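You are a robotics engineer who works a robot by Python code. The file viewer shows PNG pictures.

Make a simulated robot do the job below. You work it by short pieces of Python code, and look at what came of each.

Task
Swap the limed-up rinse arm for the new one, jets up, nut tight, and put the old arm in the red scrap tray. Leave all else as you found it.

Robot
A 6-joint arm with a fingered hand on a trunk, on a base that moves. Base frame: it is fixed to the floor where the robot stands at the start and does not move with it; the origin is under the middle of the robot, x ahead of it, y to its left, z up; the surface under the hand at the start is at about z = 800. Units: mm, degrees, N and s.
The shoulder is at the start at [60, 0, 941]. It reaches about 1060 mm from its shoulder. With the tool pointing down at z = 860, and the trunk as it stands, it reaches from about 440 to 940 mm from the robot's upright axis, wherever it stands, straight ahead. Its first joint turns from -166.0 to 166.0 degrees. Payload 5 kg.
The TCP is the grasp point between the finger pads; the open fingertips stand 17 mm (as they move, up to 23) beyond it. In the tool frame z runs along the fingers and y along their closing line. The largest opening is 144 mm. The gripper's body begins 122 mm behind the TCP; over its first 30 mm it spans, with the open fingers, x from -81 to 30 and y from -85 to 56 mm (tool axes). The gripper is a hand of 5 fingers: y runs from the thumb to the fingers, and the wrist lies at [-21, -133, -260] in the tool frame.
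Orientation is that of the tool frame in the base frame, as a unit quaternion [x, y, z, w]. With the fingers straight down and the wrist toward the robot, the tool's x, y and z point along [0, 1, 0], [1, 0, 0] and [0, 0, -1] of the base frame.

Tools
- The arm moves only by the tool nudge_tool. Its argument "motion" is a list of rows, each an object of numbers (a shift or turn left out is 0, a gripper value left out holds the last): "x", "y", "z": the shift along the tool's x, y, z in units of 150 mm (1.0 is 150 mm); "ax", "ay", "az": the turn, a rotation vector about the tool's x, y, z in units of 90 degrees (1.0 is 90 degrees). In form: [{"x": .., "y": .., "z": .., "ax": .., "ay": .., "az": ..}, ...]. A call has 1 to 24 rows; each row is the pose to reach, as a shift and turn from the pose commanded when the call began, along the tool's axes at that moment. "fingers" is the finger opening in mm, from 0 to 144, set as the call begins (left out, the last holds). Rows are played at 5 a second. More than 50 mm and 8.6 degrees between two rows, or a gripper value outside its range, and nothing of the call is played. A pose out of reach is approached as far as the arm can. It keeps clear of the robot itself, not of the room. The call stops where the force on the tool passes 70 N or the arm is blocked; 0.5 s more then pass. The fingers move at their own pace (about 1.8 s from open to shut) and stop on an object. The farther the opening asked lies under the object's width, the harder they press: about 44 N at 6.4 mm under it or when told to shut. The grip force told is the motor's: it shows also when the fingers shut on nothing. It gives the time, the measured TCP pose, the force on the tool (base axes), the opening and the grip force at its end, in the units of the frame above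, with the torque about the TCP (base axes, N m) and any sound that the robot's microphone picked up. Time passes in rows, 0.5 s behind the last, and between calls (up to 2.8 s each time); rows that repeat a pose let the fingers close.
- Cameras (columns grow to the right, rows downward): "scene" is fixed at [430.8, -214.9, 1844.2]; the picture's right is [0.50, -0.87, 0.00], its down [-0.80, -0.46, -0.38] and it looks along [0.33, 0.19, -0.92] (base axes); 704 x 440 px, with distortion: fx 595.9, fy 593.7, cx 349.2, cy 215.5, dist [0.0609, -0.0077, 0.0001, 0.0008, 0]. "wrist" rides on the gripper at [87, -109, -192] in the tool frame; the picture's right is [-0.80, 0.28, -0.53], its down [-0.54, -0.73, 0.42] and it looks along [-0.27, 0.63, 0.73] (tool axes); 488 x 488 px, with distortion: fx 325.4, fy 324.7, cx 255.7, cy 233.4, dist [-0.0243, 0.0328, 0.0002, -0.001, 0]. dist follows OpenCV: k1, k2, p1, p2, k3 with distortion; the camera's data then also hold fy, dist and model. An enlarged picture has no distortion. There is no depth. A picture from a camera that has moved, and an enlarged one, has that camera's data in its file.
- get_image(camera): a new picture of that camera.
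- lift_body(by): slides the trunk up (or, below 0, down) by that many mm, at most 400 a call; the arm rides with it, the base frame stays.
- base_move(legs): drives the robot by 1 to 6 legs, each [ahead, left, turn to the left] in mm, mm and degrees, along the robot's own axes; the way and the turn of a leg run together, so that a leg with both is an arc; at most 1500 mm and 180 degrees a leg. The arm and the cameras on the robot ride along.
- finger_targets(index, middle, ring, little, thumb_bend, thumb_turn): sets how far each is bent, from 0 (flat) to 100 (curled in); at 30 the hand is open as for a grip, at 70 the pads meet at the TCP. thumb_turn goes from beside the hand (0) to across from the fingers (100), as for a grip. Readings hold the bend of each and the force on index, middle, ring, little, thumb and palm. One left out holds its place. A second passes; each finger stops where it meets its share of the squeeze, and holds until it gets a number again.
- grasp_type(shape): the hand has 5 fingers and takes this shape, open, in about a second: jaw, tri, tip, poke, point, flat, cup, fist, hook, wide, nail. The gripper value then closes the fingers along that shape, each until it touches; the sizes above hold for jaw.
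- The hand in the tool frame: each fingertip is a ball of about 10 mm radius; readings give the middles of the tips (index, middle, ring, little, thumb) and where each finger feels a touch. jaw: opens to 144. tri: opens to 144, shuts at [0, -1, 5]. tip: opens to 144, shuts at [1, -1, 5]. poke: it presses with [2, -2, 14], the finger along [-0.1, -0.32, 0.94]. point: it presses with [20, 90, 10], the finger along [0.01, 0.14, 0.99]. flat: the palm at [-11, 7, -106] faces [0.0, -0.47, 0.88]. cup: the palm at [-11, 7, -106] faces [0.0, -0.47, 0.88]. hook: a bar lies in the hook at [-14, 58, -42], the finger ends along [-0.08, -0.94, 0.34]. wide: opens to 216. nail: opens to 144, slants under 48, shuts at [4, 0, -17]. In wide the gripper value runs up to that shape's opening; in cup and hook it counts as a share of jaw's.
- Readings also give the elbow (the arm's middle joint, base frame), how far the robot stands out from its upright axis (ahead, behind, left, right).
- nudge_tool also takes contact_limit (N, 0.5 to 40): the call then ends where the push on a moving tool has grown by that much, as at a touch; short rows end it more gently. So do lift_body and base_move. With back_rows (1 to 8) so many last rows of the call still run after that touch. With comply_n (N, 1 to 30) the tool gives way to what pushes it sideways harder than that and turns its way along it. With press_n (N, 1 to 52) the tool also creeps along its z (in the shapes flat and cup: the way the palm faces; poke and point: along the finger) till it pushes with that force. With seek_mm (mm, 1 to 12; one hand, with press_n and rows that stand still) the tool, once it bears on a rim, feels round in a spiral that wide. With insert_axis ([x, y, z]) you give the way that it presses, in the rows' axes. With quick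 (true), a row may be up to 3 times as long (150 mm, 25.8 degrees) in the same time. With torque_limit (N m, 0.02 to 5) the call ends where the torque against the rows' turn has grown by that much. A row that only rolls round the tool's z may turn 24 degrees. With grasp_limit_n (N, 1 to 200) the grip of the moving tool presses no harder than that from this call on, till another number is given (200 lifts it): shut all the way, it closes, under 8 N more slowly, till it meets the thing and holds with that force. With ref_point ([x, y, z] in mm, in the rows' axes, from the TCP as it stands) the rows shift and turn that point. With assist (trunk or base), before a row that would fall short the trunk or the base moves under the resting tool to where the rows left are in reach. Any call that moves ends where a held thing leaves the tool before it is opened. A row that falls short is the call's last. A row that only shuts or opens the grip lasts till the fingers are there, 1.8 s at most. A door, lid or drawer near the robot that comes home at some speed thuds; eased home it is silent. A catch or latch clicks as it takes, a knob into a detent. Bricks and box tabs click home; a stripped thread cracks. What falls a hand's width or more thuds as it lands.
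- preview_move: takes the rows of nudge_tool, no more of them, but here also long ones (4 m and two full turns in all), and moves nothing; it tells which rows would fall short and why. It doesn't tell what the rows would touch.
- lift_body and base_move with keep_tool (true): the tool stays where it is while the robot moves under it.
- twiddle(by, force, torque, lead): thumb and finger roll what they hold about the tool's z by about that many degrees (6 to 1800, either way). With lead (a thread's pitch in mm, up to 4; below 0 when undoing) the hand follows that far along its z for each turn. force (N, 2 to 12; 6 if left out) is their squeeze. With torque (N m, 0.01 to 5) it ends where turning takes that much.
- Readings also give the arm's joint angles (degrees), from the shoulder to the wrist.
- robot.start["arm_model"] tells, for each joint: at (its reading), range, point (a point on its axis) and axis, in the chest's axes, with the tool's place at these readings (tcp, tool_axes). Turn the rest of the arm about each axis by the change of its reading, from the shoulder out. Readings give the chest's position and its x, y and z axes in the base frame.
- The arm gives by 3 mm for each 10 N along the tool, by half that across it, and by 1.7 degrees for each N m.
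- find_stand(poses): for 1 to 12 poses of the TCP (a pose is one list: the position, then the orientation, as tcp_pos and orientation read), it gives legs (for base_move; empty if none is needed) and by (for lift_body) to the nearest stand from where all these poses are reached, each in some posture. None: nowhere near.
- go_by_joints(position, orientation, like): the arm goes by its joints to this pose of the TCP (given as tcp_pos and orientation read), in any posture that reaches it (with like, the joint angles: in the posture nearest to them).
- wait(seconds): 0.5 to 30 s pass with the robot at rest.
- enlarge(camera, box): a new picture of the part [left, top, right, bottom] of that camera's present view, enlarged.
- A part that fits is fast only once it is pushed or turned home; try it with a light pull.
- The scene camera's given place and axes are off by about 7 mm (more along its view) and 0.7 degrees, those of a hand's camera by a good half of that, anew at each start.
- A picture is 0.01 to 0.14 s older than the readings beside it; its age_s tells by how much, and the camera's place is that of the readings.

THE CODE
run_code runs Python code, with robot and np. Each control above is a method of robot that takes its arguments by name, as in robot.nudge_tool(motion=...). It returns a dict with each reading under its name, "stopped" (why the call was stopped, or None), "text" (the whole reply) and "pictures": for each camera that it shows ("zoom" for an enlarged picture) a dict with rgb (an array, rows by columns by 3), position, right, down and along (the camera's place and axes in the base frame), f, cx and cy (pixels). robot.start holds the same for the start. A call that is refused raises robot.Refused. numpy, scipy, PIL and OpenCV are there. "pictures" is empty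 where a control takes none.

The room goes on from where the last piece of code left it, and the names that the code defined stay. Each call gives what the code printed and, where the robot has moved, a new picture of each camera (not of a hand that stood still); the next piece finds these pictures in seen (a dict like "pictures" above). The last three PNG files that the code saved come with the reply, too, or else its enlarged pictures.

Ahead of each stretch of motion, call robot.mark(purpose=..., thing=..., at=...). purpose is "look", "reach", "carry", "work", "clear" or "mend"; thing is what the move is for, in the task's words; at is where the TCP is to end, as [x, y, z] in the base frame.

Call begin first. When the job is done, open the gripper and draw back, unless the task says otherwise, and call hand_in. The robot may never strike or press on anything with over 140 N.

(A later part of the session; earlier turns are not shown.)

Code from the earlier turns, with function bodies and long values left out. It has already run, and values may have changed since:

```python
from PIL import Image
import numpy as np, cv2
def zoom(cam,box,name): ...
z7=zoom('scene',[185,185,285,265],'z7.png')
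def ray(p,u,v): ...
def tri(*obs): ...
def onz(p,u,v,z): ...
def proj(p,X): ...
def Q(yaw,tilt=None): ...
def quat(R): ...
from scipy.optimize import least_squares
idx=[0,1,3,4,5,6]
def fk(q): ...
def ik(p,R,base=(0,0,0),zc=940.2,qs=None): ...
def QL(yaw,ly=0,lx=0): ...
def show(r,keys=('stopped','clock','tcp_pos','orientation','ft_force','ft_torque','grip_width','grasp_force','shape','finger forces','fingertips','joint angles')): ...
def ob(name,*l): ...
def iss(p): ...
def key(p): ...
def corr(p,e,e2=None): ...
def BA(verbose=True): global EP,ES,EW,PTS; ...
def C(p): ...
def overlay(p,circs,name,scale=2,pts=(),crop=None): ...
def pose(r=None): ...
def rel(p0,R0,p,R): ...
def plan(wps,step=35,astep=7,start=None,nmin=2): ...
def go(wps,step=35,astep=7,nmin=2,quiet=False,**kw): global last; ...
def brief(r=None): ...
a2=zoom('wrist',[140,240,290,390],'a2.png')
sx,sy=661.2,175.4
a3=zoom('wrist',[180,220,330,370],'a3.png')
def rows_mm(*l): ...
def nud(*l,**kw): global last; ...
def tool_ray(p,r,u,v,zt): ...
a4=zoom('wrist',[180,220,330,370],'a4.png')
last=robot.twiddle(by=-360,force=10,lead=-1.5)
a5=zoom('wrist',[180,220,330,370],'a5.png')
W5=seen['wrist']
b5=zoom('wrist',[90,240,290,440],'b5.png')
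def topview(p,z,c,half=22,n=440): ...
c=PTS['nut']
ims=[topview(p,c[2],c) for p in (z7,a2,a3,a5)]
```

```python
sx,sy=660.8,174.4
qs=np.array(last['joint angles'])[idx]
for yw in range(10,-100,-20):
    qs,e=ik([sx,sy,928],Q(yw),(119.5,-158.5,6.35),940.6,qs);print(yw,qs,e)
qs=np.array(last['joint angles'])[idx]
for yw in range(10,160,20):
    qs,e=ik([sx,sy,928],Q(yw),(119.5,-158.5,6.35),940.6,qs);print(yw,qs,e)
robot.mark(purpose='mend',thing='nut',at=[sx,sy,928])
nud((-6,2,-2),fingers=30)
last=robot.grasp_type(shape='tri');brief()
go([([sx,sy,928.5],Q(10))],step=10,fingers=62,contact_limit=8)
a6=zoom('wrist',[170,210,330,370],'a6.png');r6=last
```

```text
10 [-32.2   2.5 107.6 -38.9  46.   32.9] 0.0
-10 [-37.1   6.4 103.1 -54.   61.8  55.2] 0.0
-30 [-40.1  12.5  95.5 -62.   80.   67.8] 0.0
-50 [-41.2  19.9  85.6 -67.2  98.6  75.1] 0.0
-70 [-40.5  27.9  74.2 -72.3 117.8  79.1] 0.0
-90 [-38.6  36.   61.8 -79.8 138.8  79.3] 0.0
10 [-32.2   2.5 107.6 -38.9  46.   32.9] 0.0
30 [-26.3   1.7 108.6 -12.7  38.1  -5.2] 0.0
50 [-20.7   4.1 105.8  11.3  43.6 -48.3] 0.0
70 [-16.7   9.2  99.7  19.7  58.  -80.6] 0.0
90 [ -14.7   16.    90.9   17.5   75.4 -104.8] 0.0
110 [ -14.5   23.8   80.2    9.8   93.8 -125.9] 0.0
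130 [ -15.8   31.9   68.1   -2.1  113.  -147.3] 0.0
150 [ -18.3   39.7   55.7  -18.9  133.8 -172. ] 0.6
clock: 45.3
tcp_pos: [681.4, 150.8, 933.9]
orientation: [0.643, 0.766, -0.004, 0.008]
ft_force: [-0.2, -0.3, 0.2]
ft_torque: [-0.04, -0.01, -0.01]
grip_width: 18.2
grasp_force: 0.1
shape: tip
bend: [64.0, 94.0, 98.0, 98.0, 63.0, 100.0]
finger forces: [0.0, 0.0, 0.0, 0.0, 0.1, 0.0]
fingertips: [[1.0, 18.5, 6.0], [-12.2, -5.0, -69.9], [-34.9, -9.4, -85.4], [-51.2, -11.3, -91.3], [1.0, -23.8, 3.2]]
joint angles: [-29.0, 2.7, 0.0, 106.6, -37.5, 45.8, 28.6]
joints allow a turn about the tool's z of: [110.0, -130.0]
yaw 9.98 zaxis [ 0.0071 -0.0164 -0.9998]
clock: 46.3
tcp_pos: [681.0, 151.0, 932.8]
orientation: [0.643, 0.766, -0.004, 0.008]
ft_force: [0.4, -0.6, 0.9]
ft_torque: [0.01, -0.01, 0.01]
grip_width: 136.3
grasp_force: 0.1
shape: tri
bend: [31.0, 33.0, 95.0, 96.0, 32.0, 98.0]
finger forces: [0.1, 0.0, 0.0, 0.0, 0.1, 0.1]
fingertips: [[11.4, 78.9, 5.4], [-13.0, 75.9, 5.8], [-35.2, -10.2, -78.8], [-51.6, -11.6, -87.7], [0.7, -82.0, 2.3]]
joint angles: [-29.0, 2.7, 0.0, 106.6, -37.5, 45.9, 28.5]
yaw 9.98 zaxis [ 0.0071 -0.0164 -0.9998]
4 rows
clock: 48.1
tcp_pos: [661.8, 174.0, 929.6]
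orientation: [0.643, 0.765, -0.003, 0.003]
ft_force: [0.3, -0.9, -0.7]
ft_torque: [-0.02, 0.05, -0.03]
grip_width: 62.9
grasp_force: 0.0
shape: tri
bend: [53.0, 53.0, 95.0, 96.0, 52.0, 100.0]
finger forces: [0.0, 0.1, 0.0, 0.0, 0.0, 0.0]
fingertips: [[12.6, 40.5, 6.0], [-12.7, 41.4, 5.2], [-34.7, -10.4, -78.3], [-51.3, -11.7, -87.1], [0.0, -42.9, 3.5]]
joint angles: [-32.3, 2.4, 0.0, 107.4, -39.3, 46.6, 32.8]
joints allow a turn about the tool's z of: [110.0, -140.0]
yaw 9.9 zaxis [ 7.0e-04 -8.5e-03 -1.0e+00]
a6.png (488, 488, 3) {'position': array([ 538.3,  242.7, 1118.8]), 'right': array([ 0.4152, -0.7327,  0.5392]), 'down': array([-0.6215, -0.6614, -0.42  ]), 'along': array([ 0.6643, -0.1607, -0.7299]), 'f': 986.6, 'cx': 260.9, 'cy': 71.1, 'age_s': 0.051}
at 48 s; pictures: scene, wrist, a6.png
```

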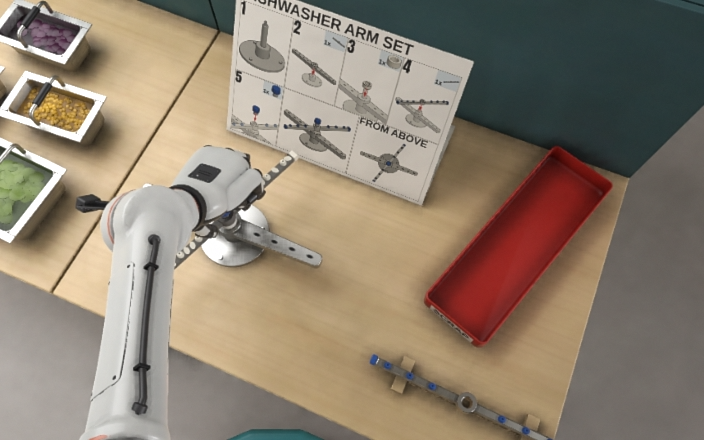

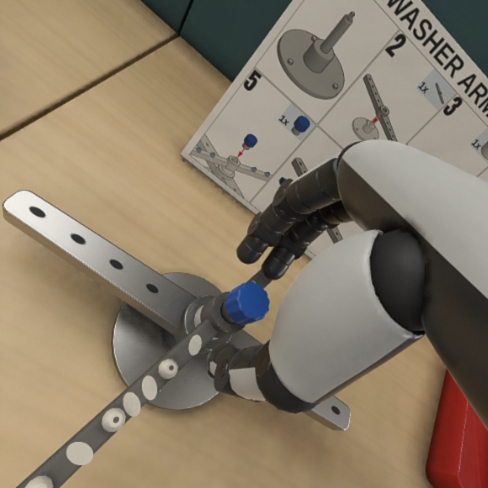

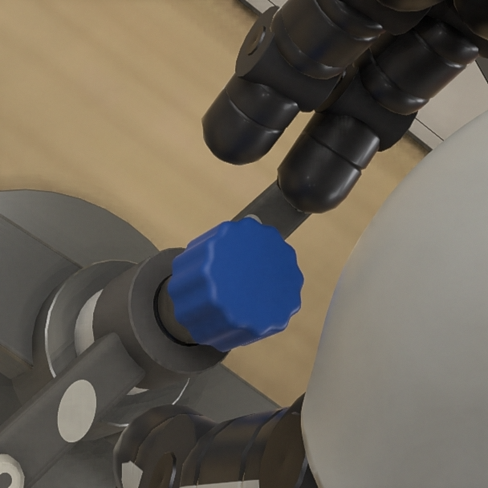

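```python
for zt in (-3,0,3): print(tool_ray(a6,r6,255,272.5,zt))
robot.mark(purpose='reach',thing='nut',at=[659.6,174.2,927.5])
rows=plan([([659.8,174.2,927.8],Q(10))],nmin=1)
last=robot.nudge_tool(motion=rows[-1:]*8,fingers=5,grasp_limit_n=30);brief()
a7=zoom('wrist',[170,210,330,370],'a7.png');r7=last
```

```text
[ 0.9 -1.7 -3. ]
[-0.5  0.   0. ]
[-1.8  1.7  3. ]
clock: 50.2
tcp_pos: [660.0, 174.6, 928.2]
orientation: [0.639, 0.769, 0.004, -0.001]
ft_force: [0.6, 0.1, 0.2]
mean force: [0.21, 0.65, 0.14]
ft_torque: [0.01, -0.04, 0.03]
grip_width: 15.6
grasp_force: 29.6
shape: tri
bend: [67.0, 67.0, 100.0, 100.0, 64.0, 100.0]
finger forces: [12.9, 12.2, 0.1, 0.0, 26.7, 0.0]
fingertips: [[13.4, 15.7, 6.3], [-14.2, 16.1, 4.7], [-35.3, -9.5, -89.2], [-51.5, -8.8, -98.0], [0.0, -20.8, 3.9]]
touch: [[8.8, 10.3, 6.1], [-9.0, 11.0, 5.3], -, -, [0.9, -13.2, 4.1]]
joint angles: [-32.1, 1.9, 0.0, 108.4, -38.4, 45.1, 32.8]
joints allow a turn about the tool's z of: [120.0, -140.0]
yaw 10.55 zaxis [ 0.0036  0.0074 -1.    ]
a7.png (488, 488, 3) {'position': array([ 535.8,  241.7, 1117.5]), 'right': array([ 0.4224, -0.7347,  0.5309]), 'down': array([-0.6133, -0.6629, -0.4294]), 'along': array([ 0.6674, -0.1443, -0.7306]), 'f': 986.6, 'cx': 260.9, 'cy': 71.1, 'age_s': 0.047}
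at 50 s; pictures: scene, wrist, a7.png
```

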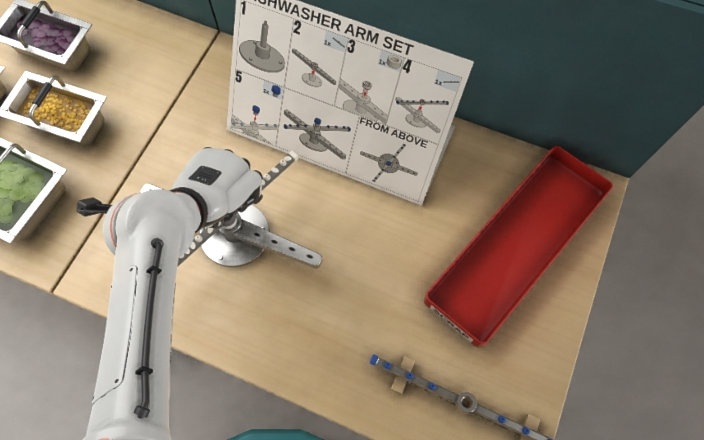

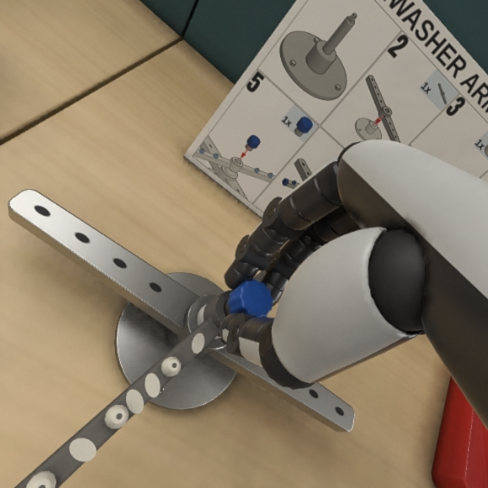

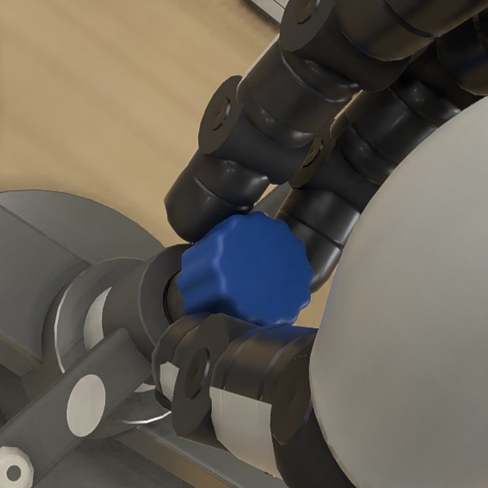

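```python
robot.mark(purpose='work',thing='nut',at=[660,174.6,928.5])
nud(*[(0,0,0,0,0,-a) for a in (3,6,9,12)],torque_limit=0.6,ref_point=[-0.5,0.3,0])
a8=zoom('wrist',[170,210,330,370],'a8.png');r8=last
def knobs(ps,z=None,name='o1.png'):
    ims=[topview(p,zz,(sx,sy)) for p,zz in ps]
    for im in ims:
        for k in range(12):
            t=np.radians(30*k);cv2.line(im,(int(220+150*np.cos(t)),int(220+150*np.sin(t))),(int(220+175*np.cos(t)),int(220+175*np.sin(t))),(255,255,0),1)
        cv2.circle(im,(220,220),140,(255,0,0),1)
    Image.fromarray(np.hstack(ims)).save(name)
knobs([(a7,931),(a8,931)])
```

```text
clock: 51.7
tcp_pos: [661.0, 172.4, 927.5]
orientation: [0.562, 0.827, 0.004, 0.0]
ft_force: [3.3, -4.9, -0.4]
ft_torque: [0.01, -0.07, -0.26]
grip_width: 15.1
grasp_force: 30.0
shape: tri
bend: [66.0, 68.0, 100.0, 100.0, 64.0, 100.0]
finger forces: [15.4, 20.9, 0.1, 0.0, 29.2, 0.0]
fingertips: [[14.7, 17.4, 5.5], [-11.9, 14.8, 4.7], [-35.6, -6.1, -93.0], [-51.7, -7.1, -99.6], [4.4, -20.1, 4.1]]
touch: [[10.5, 11.3, 6.3], [-8.0, 10.1, 5.1], -, -, [3.6, -12.5, 3.6]]
joint angles: [-28.6, 0.9, 0.0, 109.6, -24.3, 38.9, 12.7]
joints allow a turn about the tool's z of: [130.0, -120.0]
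yaw 21.6 zaxis [ 0.0045  0.0066 -1.    ]
a8.png (488, 488, 3) {'position': array([ 526. ,  212.9, 1116.6]), 'right': array([ 0.5551, -0.6386,  0.533 ]), 'down': array([-0.4719, -0.7695, -0.4304]), 'along': array([ 0.6849, -0.0127, -0.7285]), 'f': 986.6, 'cx': 260.9, 'cy': 71.1, 'age_s': 0.03}
at 52 s; pictures: scene, wrist, a8.png, o1.png
```

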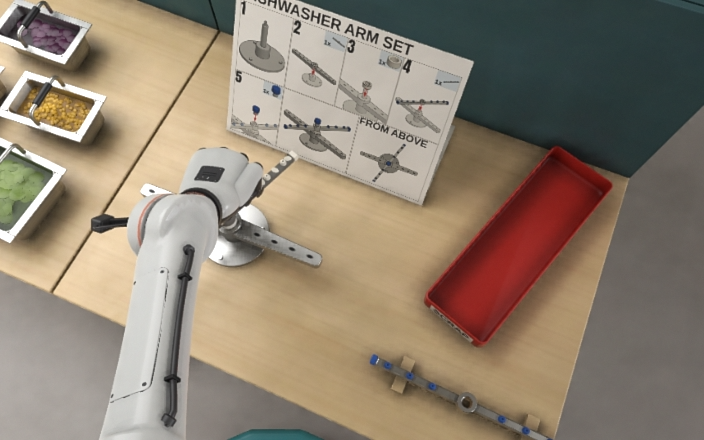

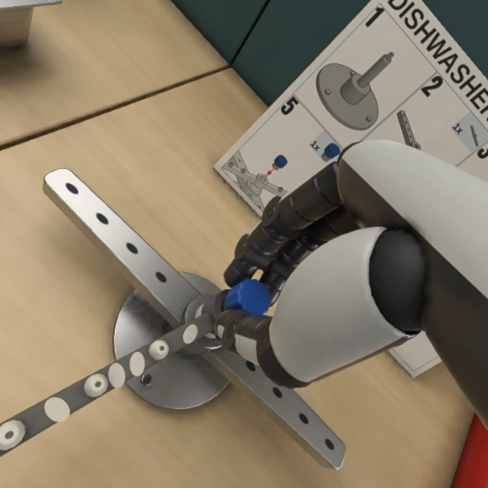

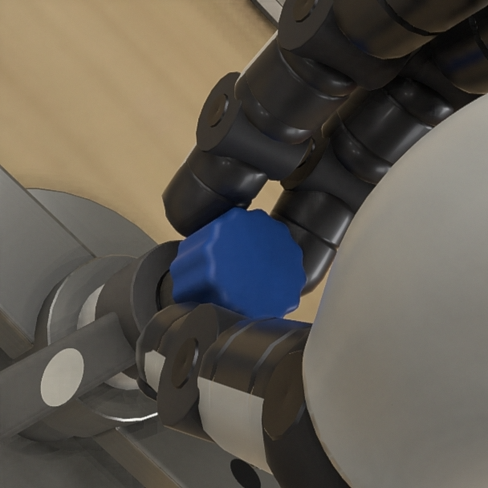

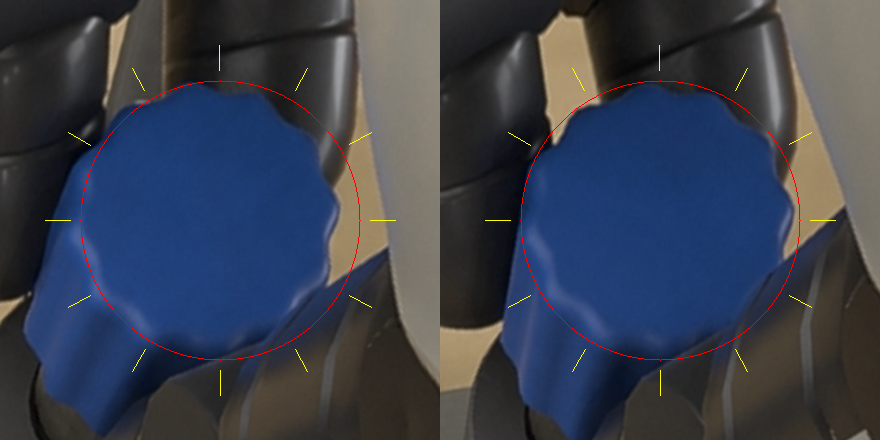

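```python
nud(*[(0,0,0,0,0,-a) for a in (0,0,3,6,9,12)],torque_limit=0.6,ref_point=[0.5,0.3,0],fingers=0,grasp_limit_n=45)
a9=zoom('wrist',[170,210,330,370],'a9.png');r9=last
knobs([(a8,931),(a9,931)])
```

```text
clock: 53.6
tcp_pos: [662.0, 173.2, 928.5]
orientation: [0.472, 0.882, 0.003, -0.001]
ft_force: [3.0, -4.5, -0.5]
ft_torque: [-0.05, -0.02, -0.29]
grip_width: 12.4
grasp_force: 43.6
shape: tri
bend: [65.0, 68.0, 100.0, 100.0, 64.0, 100.0]
finger forces: [24.3, 34.0, 0.1, 0.0, 46.4, 0.0]
fingertips: [[11.2, 17.8, 5.4], [-11.7, 14.3, 4.7], [-35.6, -6.1, -93.0], [-51.7, -7.1, -99.6], [5.2, -19.6, 3.2]]
touch: [[7.6, 12.0, 6.7], [-6.7, 10.1, 6.2], -, -, [4.9, -12.6, 4.3]]
joint angles: [-24.9, 1.5, 0.0, 108.8, -6.7, 37.7, -14.0]
joints allow a turn about the tool's z of: [140.0, -110.0]
yaw 33.69 zaxis [ 0.0011  0.0062 -1.    ]
a9.png (488, 488, 3) {'position': array([ 523. ,  183.7, 1118.2]), 'right': array([ 0.6797, -0.5051,  0.532 ]), 'down': array([-0.3015, -0.8535, -0.425 ]), 'along': array([ 0.6687,  0.1285, -0.7323]), 'f': 986.6, 'cx': 260.9, 'cy': 71.1, 'age_s': 0.026}
at 54 s; pictures: scene, wrist, a9.png, o1.png
```

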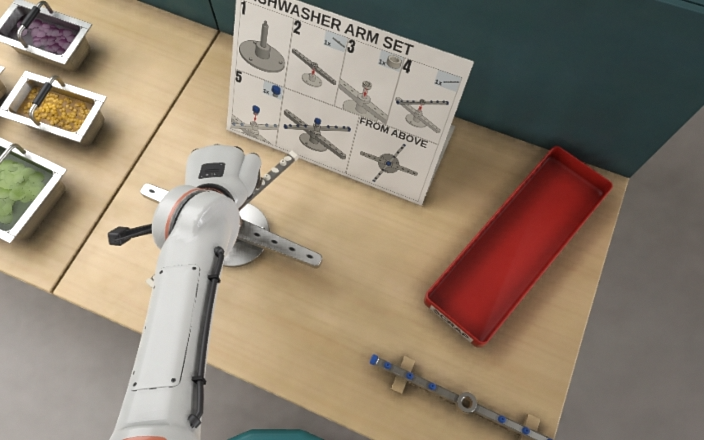

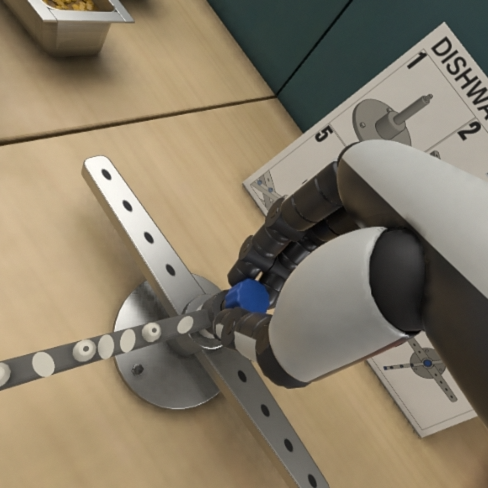

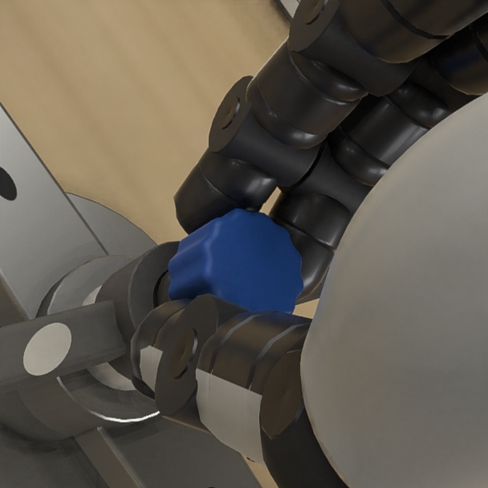

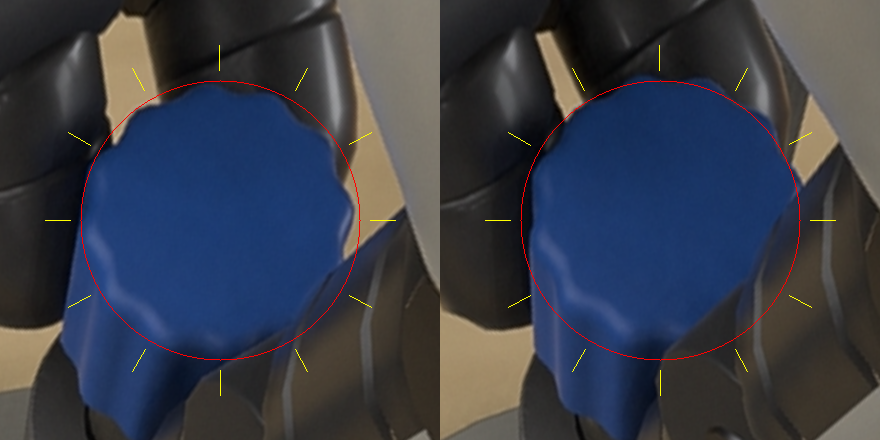

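```python
nud(*[(0,0,0,0,0,-a) for a in (4,10,18,26,34,42,50,58,66,74,82,88,92)],torque_limit=0.4,ref_point=[0.7,0.2,0])
a10=zoom('wrist',[170,210,330,370],'a10.png');r10=last
knobs([(a9,931),(a10,931)])
```

```text
clock: 56.9
tcp_pos: [665.3, 175.4, 927.3]
orientation: [-0.312, 0.95, 0.006, 0.005]
ft_force: [14.6, -1.1, 0.0]
ft_torque: [0.1, 0.1, -0.01]
grip_width: 12.1
grasp_force: 43.6
shape: tri
bend: [63.0, 73.0, 100.0, 100.0, 64.0, 100.0]
finger forces: [25.5, 12.3, 0.0, 0.0, 38.1, 0.1]
fingertips: [[11.4, 20.6, 7.7], [-16.2, -1.1, -2.7], [-35.6, -6.1, -93.0], [-51.7, -7.1, -99.6], [1.0, -17.8, 2.8]]
touch: [[10.8, 13.5, 6.3], [-9.5, 1.2, -2.3], -, -, [2.0, -11.0, 3.3]]
joint angles: [-15.2, 30.0, 0.0, 70.9, 1.3, 108.6, -143.7]
joints allow a turn about the tool's z of: [230.0, -20.0]
yaw 126.37 zaxis [ 0.0058  0.0145 -0.9999]
a10.png (488, 488, 3) {'position': array([ 658.6,   34.2, 1115.4]), 'right': array([0.4695, 0.6929, 0.5472]), 'down': array([ 0.8701, -0.2577, -0.4201]), 'along': array([-0.15  ,  0.6734, -0.7238]), 'f': 986.6, 'cx': 260.9, 'cy': 71.1, 'age_s': 0.053}
at 57 s; pictures: scene, wrist, a10.png, o1.png
```

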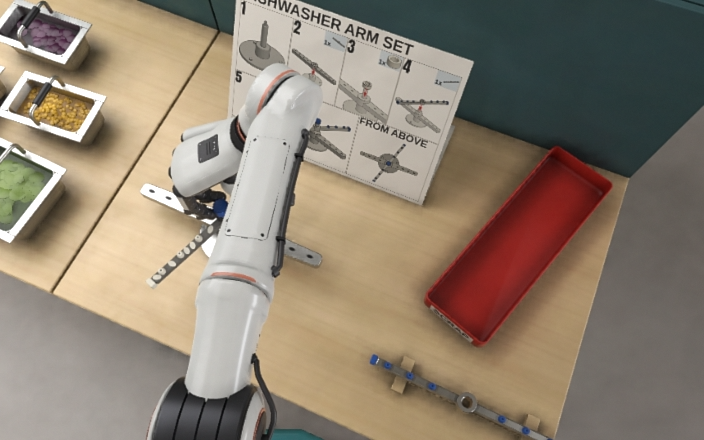

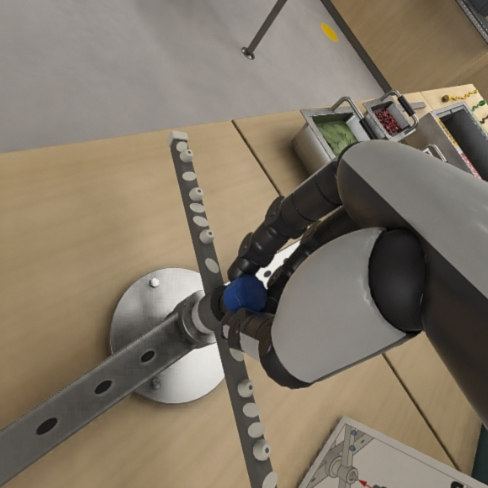

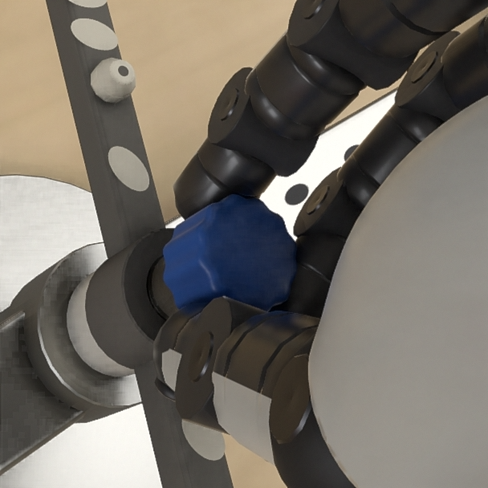

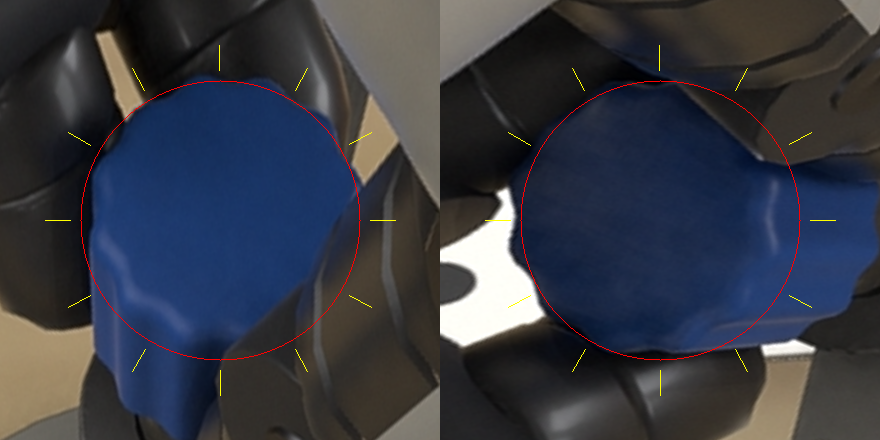

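```python
def ease(total,vmax):
    n=int(np.ceil(abs(total)/vmax))+1
    w=np.ones(n);w[0]=w[-1]=0.5
    return np.cumsum(w)/w.sum()*total
robot.mark(purpose='work',thing='nut',at=[sx,sy,928.5])
nud(*([(0,0,0,0,0,0)]*2+[(0,0,0,0,0,a) for a in ease(180,23)]),fingers=42,grasp_limit_n=8)
a11=zoom('wrist',[170,210,330,370],'a11.png');r11=last
knobs([(a11,931)])
```

```text
clock: 62.8
tcp_pos: [659.0, 176.3, 927.6]
orientation: [0.951, 0.308, 0.001, -0.002]
ft_force: [0.9, 0.0, 0.1]
ft_torque: [-0.02, 0.06, -0.02]
grip_width: 42.9
grasp_force: 0.1
shape: tri
bend: [58.0, 58.0, 95.0, 96.0, 58.0, 100.0]
finger forces: [0.0, 0.1, 0.0, 0.0, 0.0, 0.0]
fingertips: [[11.7, 30.7, 5.1], [-12.0, 30.6, 5.9], [-35.4, -10.0, -79.0], [-52.0, -11.0, -88.6], [0.1, -33.4, 3.6]]
joint angles: [-41.3, 21.1, 0.0, 83.9, -67.9, 102.1, 76.6]
joints allow a turn about the tool's z of: [50.0, -200.0]
yaw -54.11 zaxis [ 7.0e-04  4.4e-03 -1.0e+00]
a11.png (488, 488, 3) {'position': array([ 666.9,  314.8, 1118.7]), 'right': array([-0.4766, -0.6998,  0.5321]), 'down': array([-0.866 ,  0.2695, -0.4212]), 'along': array([ 0.1513, -0.6616, -0.7344]), 'f': 986.6, 'cx': 260.9, 'cy': 71.1, 'age_s': 0.054}
at 63 s; pictures: scene, wrist, a11.png, o1.png
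```

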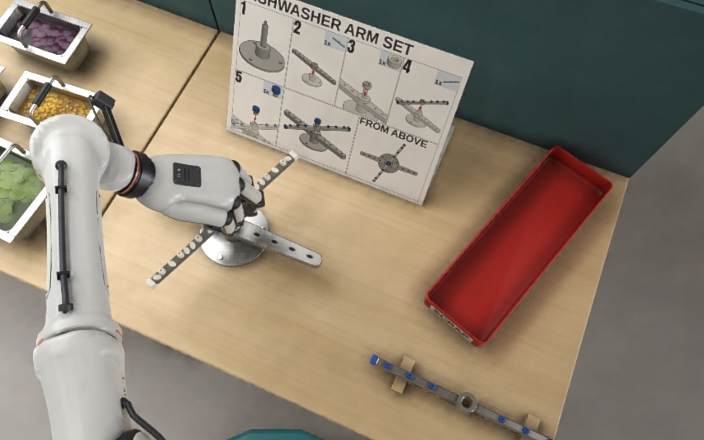

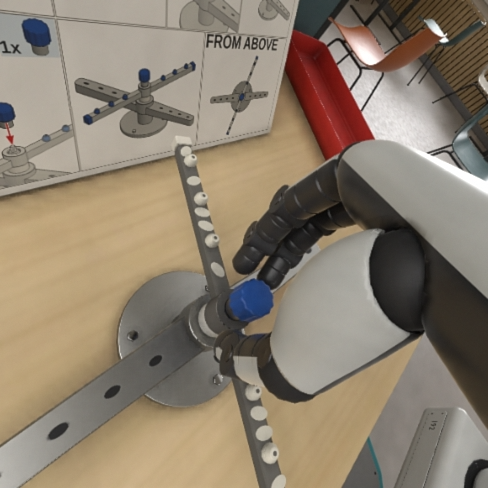

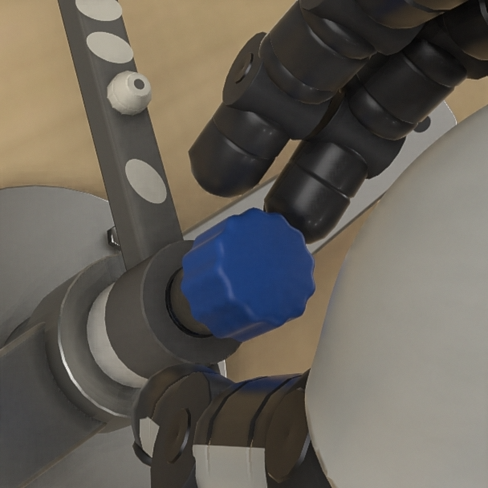

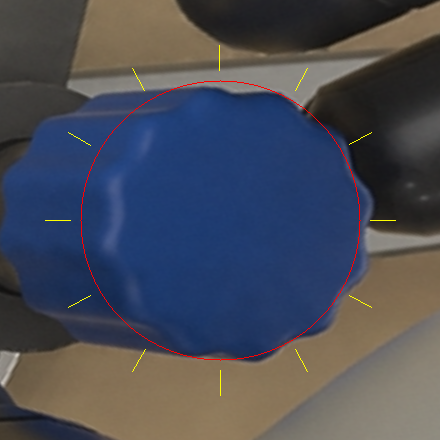

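```python
print(tool_ray(a11,r11,266,264.5,-3.5),tool_ray(a7,r7,263,270,-3))
def yaw_of(r=None):
    p,R=pose(r);return np.degrees(np.arctan2(R[1,1],R[0,1]))
def cfix(y):   # what has to be added to the aim at this yaw so that the TCP stays on the spindle
    return np.array([np.interp(y,[-54,10,35,126],[1.5,0.3,-0.2,-1.8]),np.interp(y,[-54,10,35,126],[-1.5,0,0.5,-0.6]),0])
def stroke_rows(y0,y1,dz,hold,vmax,first=(0,0,0),end=0):
    R0=Q(y0);out=[];f=np.array(first,float)
    for k in range(hold): out.append(rel(np.zeros(3),R0,f,R0))
    for a in ease(y1-y0,vmax):
        p=f+cfix(y0+a)-cfix(y0)+np.array([0,0,dz*a/(y1-y0)])
        d=R0.T@p/150
        out.append(dict(x=float(d[0]),y=float(d[1]),z=float(d[2]),az=float(-a/90)))
    return out+out[-1:]*end
try:
    last=robot.nudge_tool(motion=stroke_rows(-54,120,2.0,5,16,first=cfix(-54)+[0,0,0.7],end=2),fingers=5,grasp_limit_n=8)
except robot.Refused as e:
    print('refused',e)
brief()
a12=zoom('wrist',[170,210,330,370],'a12.png');r12=last
```

```text
[-0.8  3.5 -3.5] [ 1.5  0.4 -3. ]
clock: 67.1
tcp_pos: [659.5, 174.5, 928.4]
orientation: [-0.26, 0.966, 0.006, 0.002]
ft_force: [-0.5, -6.3, 0.1]
mean force: [-1.22, -5.15, -0.06]
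ft_torque: [-0.08, 0.01, -0.02]
grip_width: 17.6
grasp_force: 7.6
shape: tri
bend: [67.0, 66.0, 100.0, 100.0, 64.0, 100.0]
finger forces: [2.0, 3.1, 0.0, 0.0, 9.5, 0.0]
fingertips: [[12.2, 16.1, 4.6], [-13.3, 16.9, 6.1], [-35.9, -6.2, -93.7], [-53.0, -6.7, -100.0], [1.1, -21.8, 5.1]]
touch: [[7.6, 10.6, 4.8], [-8.8, 10.0, 5.4], -, -, [-1.9, -13.8, 5.5]]
joint angles: [-14.9, 26.9, 0.0, 75.3, 5.1, 102.9, -136.9]
joints allow a turn about the tool's z of: [220.0, -30.0]
yaw 120.13 zaxis [ 7.000e-04  1.260e-02 -9.999e-01]
a12.png (488, 488, 3) {'position': array([ 637.1,   34.4, 1118.4]), 'right': array([0.5446, 0.6393, 0.543 ]), 'down': array([ 0.8348, -0.3504, -0.4248]), 'along': array([-0.0814,  0.6845, -0.7244]), 'f': 986.6, 'cx': 260.9, 'cy': 71.1, 'age_s': 0.049}
at 67 s; pictures: scene, wrist, a12.png
```

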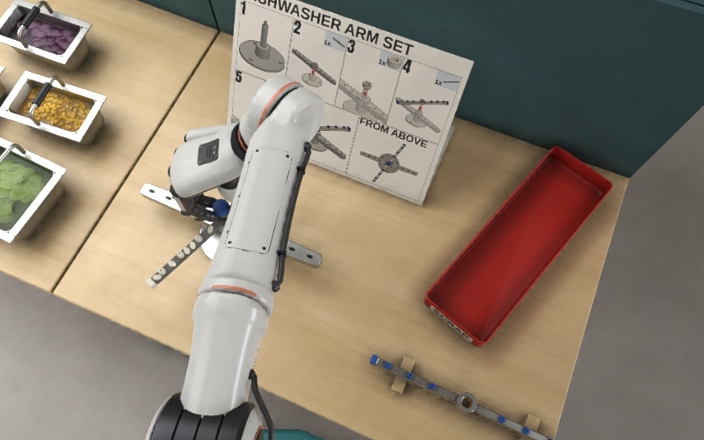

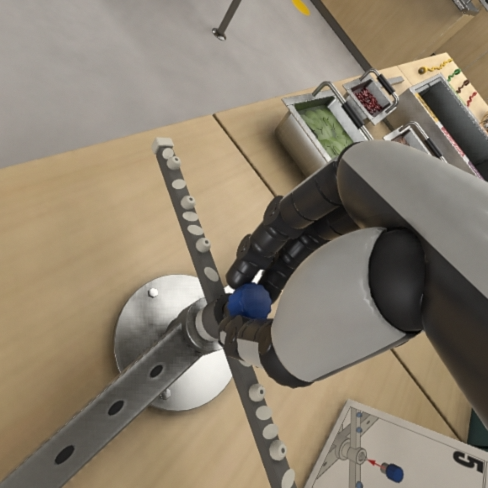

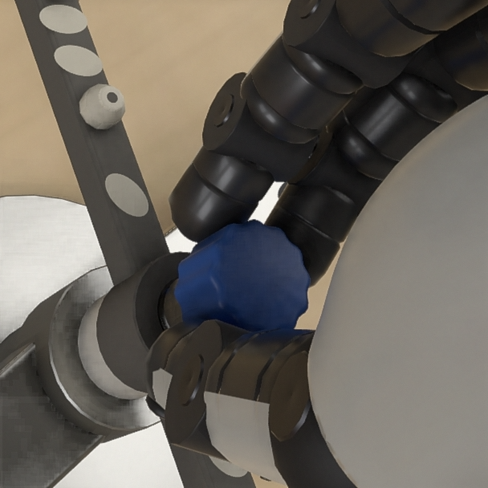

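```python
def cfix(y):
    return np.array([np.interp(y,[-54,10,35,126],[1.5,0.3,-0.2,-1.5]),np.interp(y,[-54,10,35,126],[-1.5,0,0.3,-1.8]),0])
BOX=[170,210,330,370]
def zq(cam='wrist',box=None):
    return robot.enlarge(camera=cam,box=box or BOX)['pictures']['zoom']
def line(r=None):
    r=r or last
    print('t',r['clock'],'tcp',r['tcp_pos'],'yaw',round(yaw_of(r),1),'F',r.get('mean force',r['ft_force']),'T',r['ft_torque'],'w',r['grip_width'],'ff',r['finger forces'],'stopped',r['stopped'])
    if 'touch' in r: print('   touch',r['touch'])
last=robot.nudge_tool(motion=stroke_rows(120,-54,-1.0,2,23,first=(0.3,-1.2,0)),fingers=40);line()
a13=zq();r13=last
last=robot.nudge_tool(motion=stroke_rows(-54,120,3.0,5,16,end=2),fingers=5,grasp_limit_n=8);line()
a14=zq();r14=last
Image.fromarray(np.hstack([a11['rgb'],a13['rgb'],a14['rgb']])).save('o1.png')
```

```text
t 71.2 tcp [662.0, 173.6, 927.8] yaw -53.6 F [0.9, -1.0, 0.8] T [-0.01, -0.01, -0.02] w 38.6 ff [0.0, 0.0, 0.0, 0.1, 0.1, 0.1] stopped None
t 76.3 tcp [659.6, 173.2, 930.5] yaw 120.1 F [2.73, -1.57, -0.16] T [-0.01, -0.03, -0.04] w 20.8 ff [1.4, 4.2, 0.0, 0.0, 6.3, 0.1] stopped None
   touch [[6.5, 10.7, 5.2], [-7.2, 11.6, 5.1], None, None, [-1.1, -12.3, 3.8]]
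at 76 s; pictures: scene, wrist, o1.png
```

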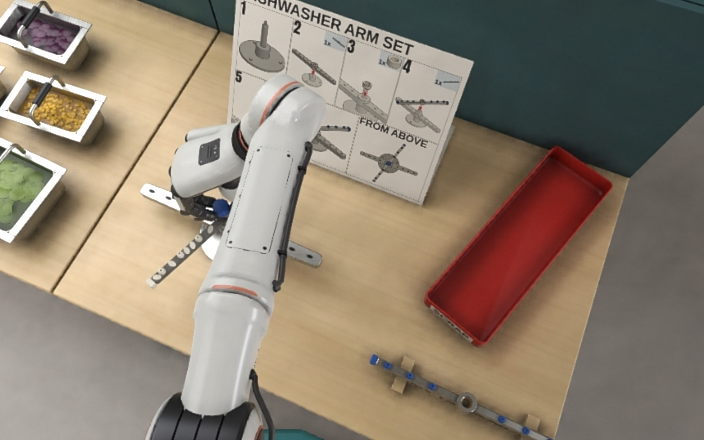

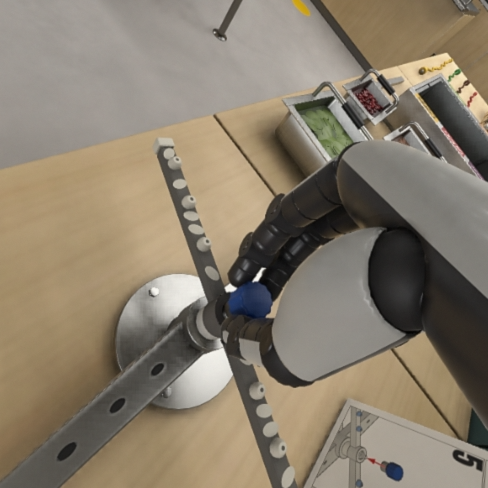

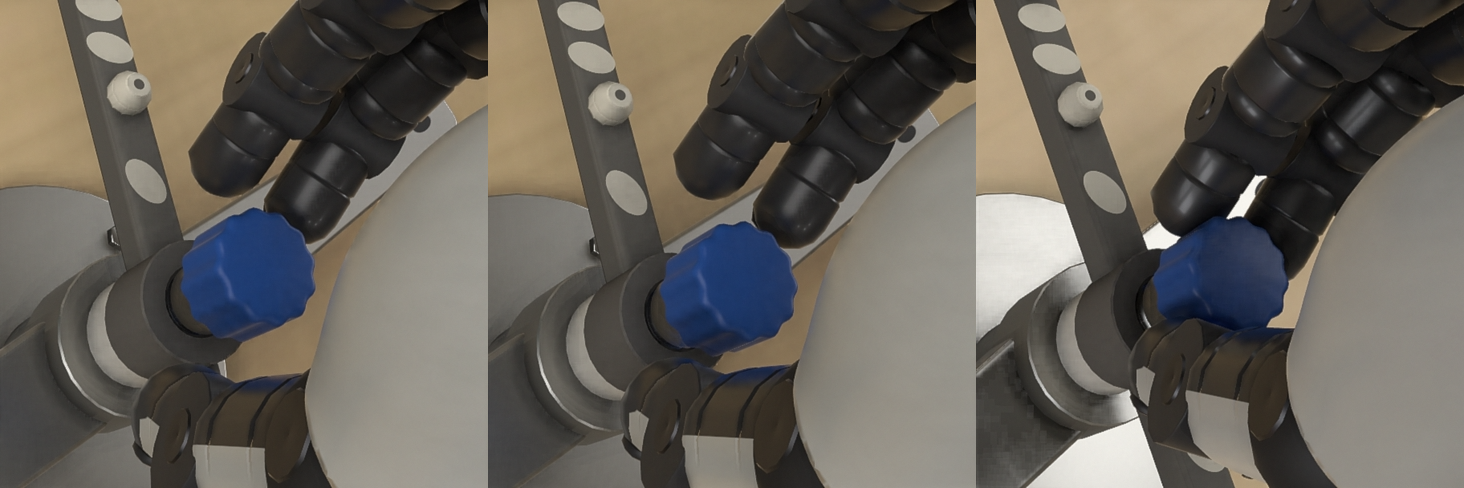

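```python
def warp_to(ref,p,mask):
    g1=cv2.cvtColor(np.ascontiguousarray(ref['rgb']),cv2.COLOR_RGB2GRAY).astype(np.float32);g2=cv2.cvtColor(np.ascontiguousarray(p['rgb']),cv2.COLOR_RGB2GRAY).astype(np.float32)
    M=np.eye(2,3,dtype=np.float32)
    cc,M=cv2.findTransformECC(cv2.GaussianBlur(g1,(0,0),3),cv2.GaussianBlur(g2,(0,0),3),M,cv2.MOTION_TRANSLATION,(3,100,1e-5),mask,1)
    return M[:,2]
def big(p,box,s=4): return cv2.resize(np.ascontiguousarray(p['rgb'][box[1]:box[3],box[0]:box[2]]),None,fx=s,fy=s,interpolation=cv2.INTER_CUBIC)
def gam(im,g=0.6): return (255*(im/255.)**g).astype(np.uint8)
bx=(60,190,330,400)
Image.fromarray(gam(np.vstack([np.hstack([big(a10,bx,2),big(a12,bx,2),big(a14,bx,2)]),np.hstack([big(a7,bx,2),big(a11,bx,2),big(a13,bx,2)])]))).save('o1.png')
print(r14['text'])
```

```text
clock: 76.3
tcp_pos: [659.6, 173.2, 930.5]
orientation: [-0.26, 0.966, 0.005, 0.002]
ft_force: [3.0, -0.7, 0.1]
mean force: [2.73, -1.57, -0.16]
ft_torque: [-0.01, -0.03, -0.04]
grip_width: 20.8
grasp_force: 7.9
shape: tri
bend: [66.0, 65.0, 100.0, 100.0, 65.0, 100.0]
finger forces: [1.4, 4.2, 0.0, 0.0, 6.3, 0.1]
fingertips: [[11.9, 17.6, 4.0], [-12.8, 18.9, 5.7], [-35.6, -5.2, -92.7], [-51.9, -8.0, -99.8], [-0.1, -20.8, 3.5]]
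touch: [[6.5, 10.7, 5.2], [-7.2, 11.6, 5.1], -, -, [-1.1, -12.3, 3.8]]
joint angles: [-14.7, 26.9, 0.0, 75.2, 4.8, 103.4, -137.1]
elbow: [361.8, -83.0, 1238.0]
joints allow a turn about the tool's z of: [220.0, -30.0]
trunk travel left (down, up): [-350.0, 240.0]
robot x, y, heading: [119.8, -160.6, 5.9]
stands out: [711.0, 319.0, 349.0, 319.0]
chest position: [120.1, -159.1, 941.1]
chest axes: [[0.9939, 0.1102, -0.0016], [-0.1102, 0.9939, -0.001], [0.0015, 0.0012, 1.0]]
at 76 s; pictures: o1.png
```

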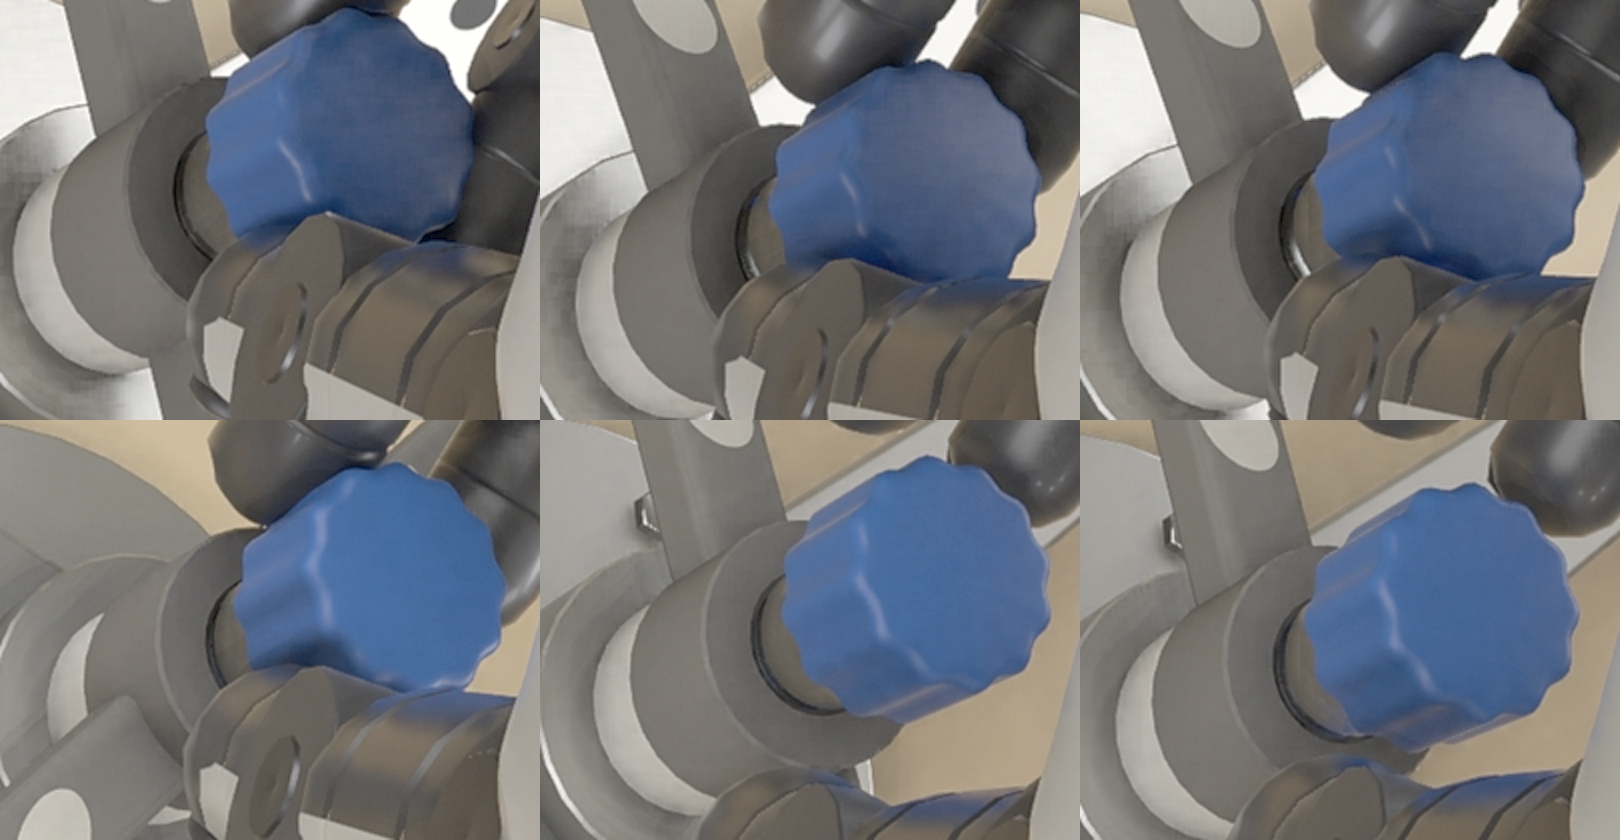

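```python
robot.mark(purpose='work',thing='nut',at=[660,173.5,936])
nud((0,0,-1.5),(0,0,-3),(0,0,-4.5),(0,0,-6),contact_limit=3)
a15=zq();r15=last
Image.fromarray(gam(np.hstack([big(a14,bx,2),big(a15,bx,2)]))).save('o1.png')
```

```text
clock: 77.4
tcp_pos: [659.8, 173.1, 932.6]
orientation: [-0.26, 0.966, 0.005, 0.001]
ft_force: [1.6, -1.8, 3.2]
ft_torque: [-0.01, -0.02, 0.02]
grip_width: 18.0
grasp_force: 7.5
shape: tri
bend: [66.0, 65.0, 100.0, 100.0, 65.0, 100.0]
finger forces: [2.3, 3.8, 0.0, 0.0, 8.1, 0.1]
fingertips: [[11.9, 17.6, 4.0], [-12.8, 18.9, 5.7], [-35.6, -5.2, -92.7], [-51.9, -8.0, -99.8], [-0.7, -20.1, 5.5]]
touch: [[7.6, 11.0, 5.0], [-8.0, 11.4, 4.4], -, -, [-1.4, -11.5, 4.8]]
joint angles: [-14.7, 26.9, 0.0, 74.9, 4.6, 103.7, -137.0]
joints allow a turn about the tool's z of: [220.0, -30.0]
stopped in row 3: the force on the tool changed by as much as was asked; the commanded pose now lies on the row's line, as far along as the tool got
yaw 120.13 zaxis [-7.000e-04  1.020e-02 -9.999e-01]
at 77 s; pictures: scene, wrist, o1.png
```

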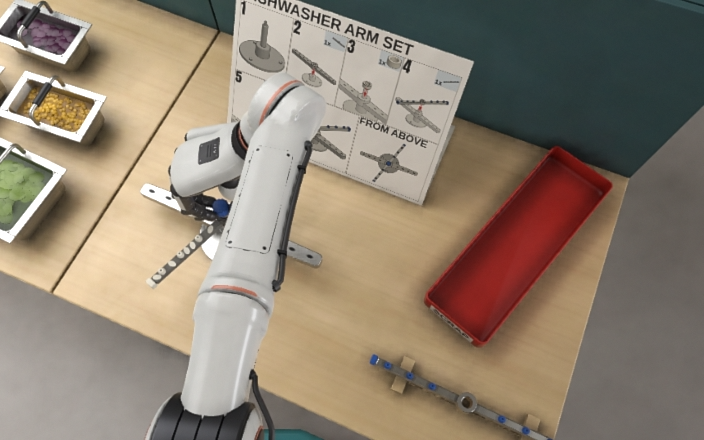

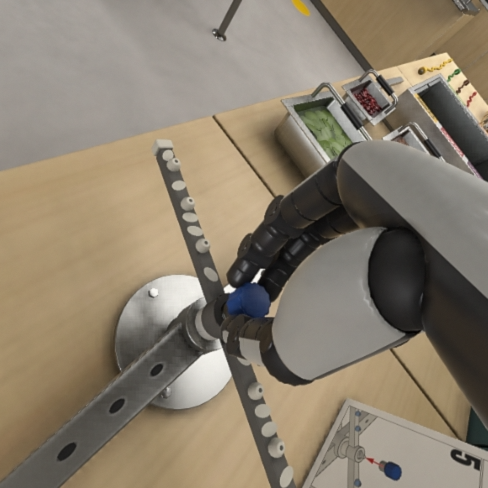

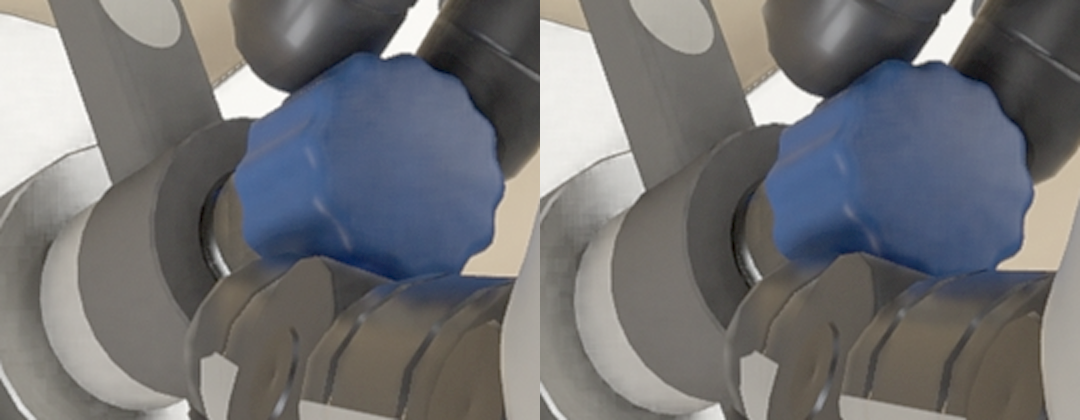

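```python
def blobs(p,X,dark,rad,q=None):
    q=q or C(p);u=proj(q,X);s=q['f']/((X-q['position'])@q['along']);R=int(rad*s)
    H,Wd=p['rgb'].shape[:2]
    x0,y0=int(u[0])-R,int(u[1])-R
    if x0<0 or y0<0 or x0+2*R>=Wd or y0+2*R>=H: return None
    g=cv2.cvtColor(np.ascontiguousarray(p['rgb'][y0:y0+2*R+1,x0:x0+2*R+1]),cv2.COLOR_RGB2GRAY).astype(np.float32)
    g=cv2.resize(cv2.GaussianBlur(g,(0,0),0.6),None,fx=4,fy=4,interpolation=cv2.INTER_CUBIC)
    best=None
    for th in np.linspace(g.min(),g.max(),14)[2:-2]:
        m=((g<th) if dark else (g>th)).astype(np.uint8)
        n,lab,st,cen=cv2.connectedComponentsWithStats(m)
        for i in range(1,n):
            x,y,w,h,a=st[i]
            if x==0 or y==0 or x+w==g.shape[1] or y+h==g.shape[0] or a<(4*s*0.8)**2: continue
            cn=cv2.findContours((lab==i).astype(np.uint8),cv2.RETR_EXTERNAL,cv2.CHAIN_APPROX_NONE)[0][0]
            if len(cn)<8: continue
            e=cv2.fitEllipse(cn);fill=a/(np.pi*(e[1][0]+1)*(e[1][1]+1)/4)
            if abs(fill-1)>0.06: continue
            c=(cen[i]+.5)/4-.5+[x0,y0];d=np.linalg.norm(c-u)/s
            if d>3.5: continue
            gx=cv2.Sobel(g,cv2.CV_32F,1,0);gy=cv2.Sobel(g,cv2.CV_32F,0,1);sc=np.hypot(gx,gy)[cn[:,0,1],cn[:,0,0]].mean()
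            if best is None or sc>best[0]: best=(sc,c)
    return None if best is None else best[1]
def bluemask(p):
    a=cv2.GaussianBlur(np.ascontiguousarray(p['rgb']),(0,0),0.8).astype(float)
    m=((a[...,2]-a[...,0])>0.3*a[...,2]+4).astype(np.uint8)
    return cv2.morphologyEx(m,cv2.MORPH_OPEN,np.ones((5,5),np.uint8))
def cylmask(q,x,y,z0,z1,rad,shape,s=4):
    t=np.linspace(0,2*np.pi,48,endpoint=False)
    P=np.array([proj(q,[x+rad*np.cos(a),y+rad*np.sin(a),z]) for z in (z0,z1) for a in t])
    return cv2.convexHull(P.astype(np.float32))
def hullc(h):
    M=cv2.moments(h);return np.array([M['m10']/M['m00'],M['m01']/M['m00']]),M['m00']
def knob_cent(p):
    m=bluemask(p);n,lab,st,cen=cv2.connectedComponentsWithStats(m);i=1+np.argmax(st[1:,4]);return cen[i],st[i,4]
def fixcam(p,names):
    q=C(p);ob_=[]
    for n in names:
        c=blobs(p,PTS[n],not n.startswith('os'),11 if n.startswith(('os','h')) else 5.5,q)
        if c is not None: ob_.append((n,c))
    def f(t):
        qq=dict(q);qq['position']=q['position']+t
        return np.r_[np.ravel([proj(qq,PTS[n])-c for n,c in ob_]),t/3]
    s=least_squares(f,np.zeros(3));qq=dict(q);qq['position']=q['position']+s.x
    return qq,s.x.round(2),[n for n,c in ob_],np.abs(s.fun[:-3]).max().round(2)
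for nm,p in [('a2',a2),('a3',a3),('a6',a6),('a11',a11),('a13',a13)]:
    q,t,ns,e=fixcam(p,['os1','os-1','oj1','oj-1','h-1','h-2'])
    c,a=knob_cent(p)
    s=least_squares(lambda z:hullc(cylmask(q,sx,sy,z[0]-16,z[0],13.6,None))[0]-c,[931.],diff_step=1e-4)
    print(nm,t,ns,e,'knob top',s.x.round(2),s.fun.round(1),a,round(hullc(cylmask(q,sx,sy,s.x[0]-16,s.x[0],13.6,None))[1]))
```

```text
a2 [-0.04 -0.22  0.38] ['os-1', 'h-1', 'h-2'] 0.16 knob top [930.86] [-0.2 -0.4] 11631 12024
a3 [0.18 0.02 0.01] ['h-1', 'h-2'] 0.02 knob top [931.62] [0.9 1.8] 14139 15597
a6 [0.55 0.15 0.17] ['os-1'] 0.01 knob top [931.5] [0.1 0.2] 13044 13540
a11 [ 0.52  0.16 -0.46] ['os1', 'oj1'] 0.3 knob top [932.55] [0.9 1.8] 12685 13569
a13 [ 0.52 -0.48 -0.07] ['os1', 'oj1'] 0.16 knob top [932.85] [0.7 1.3] 12937 13881
at 77 s; pictures: none, as the robot has not moved
```

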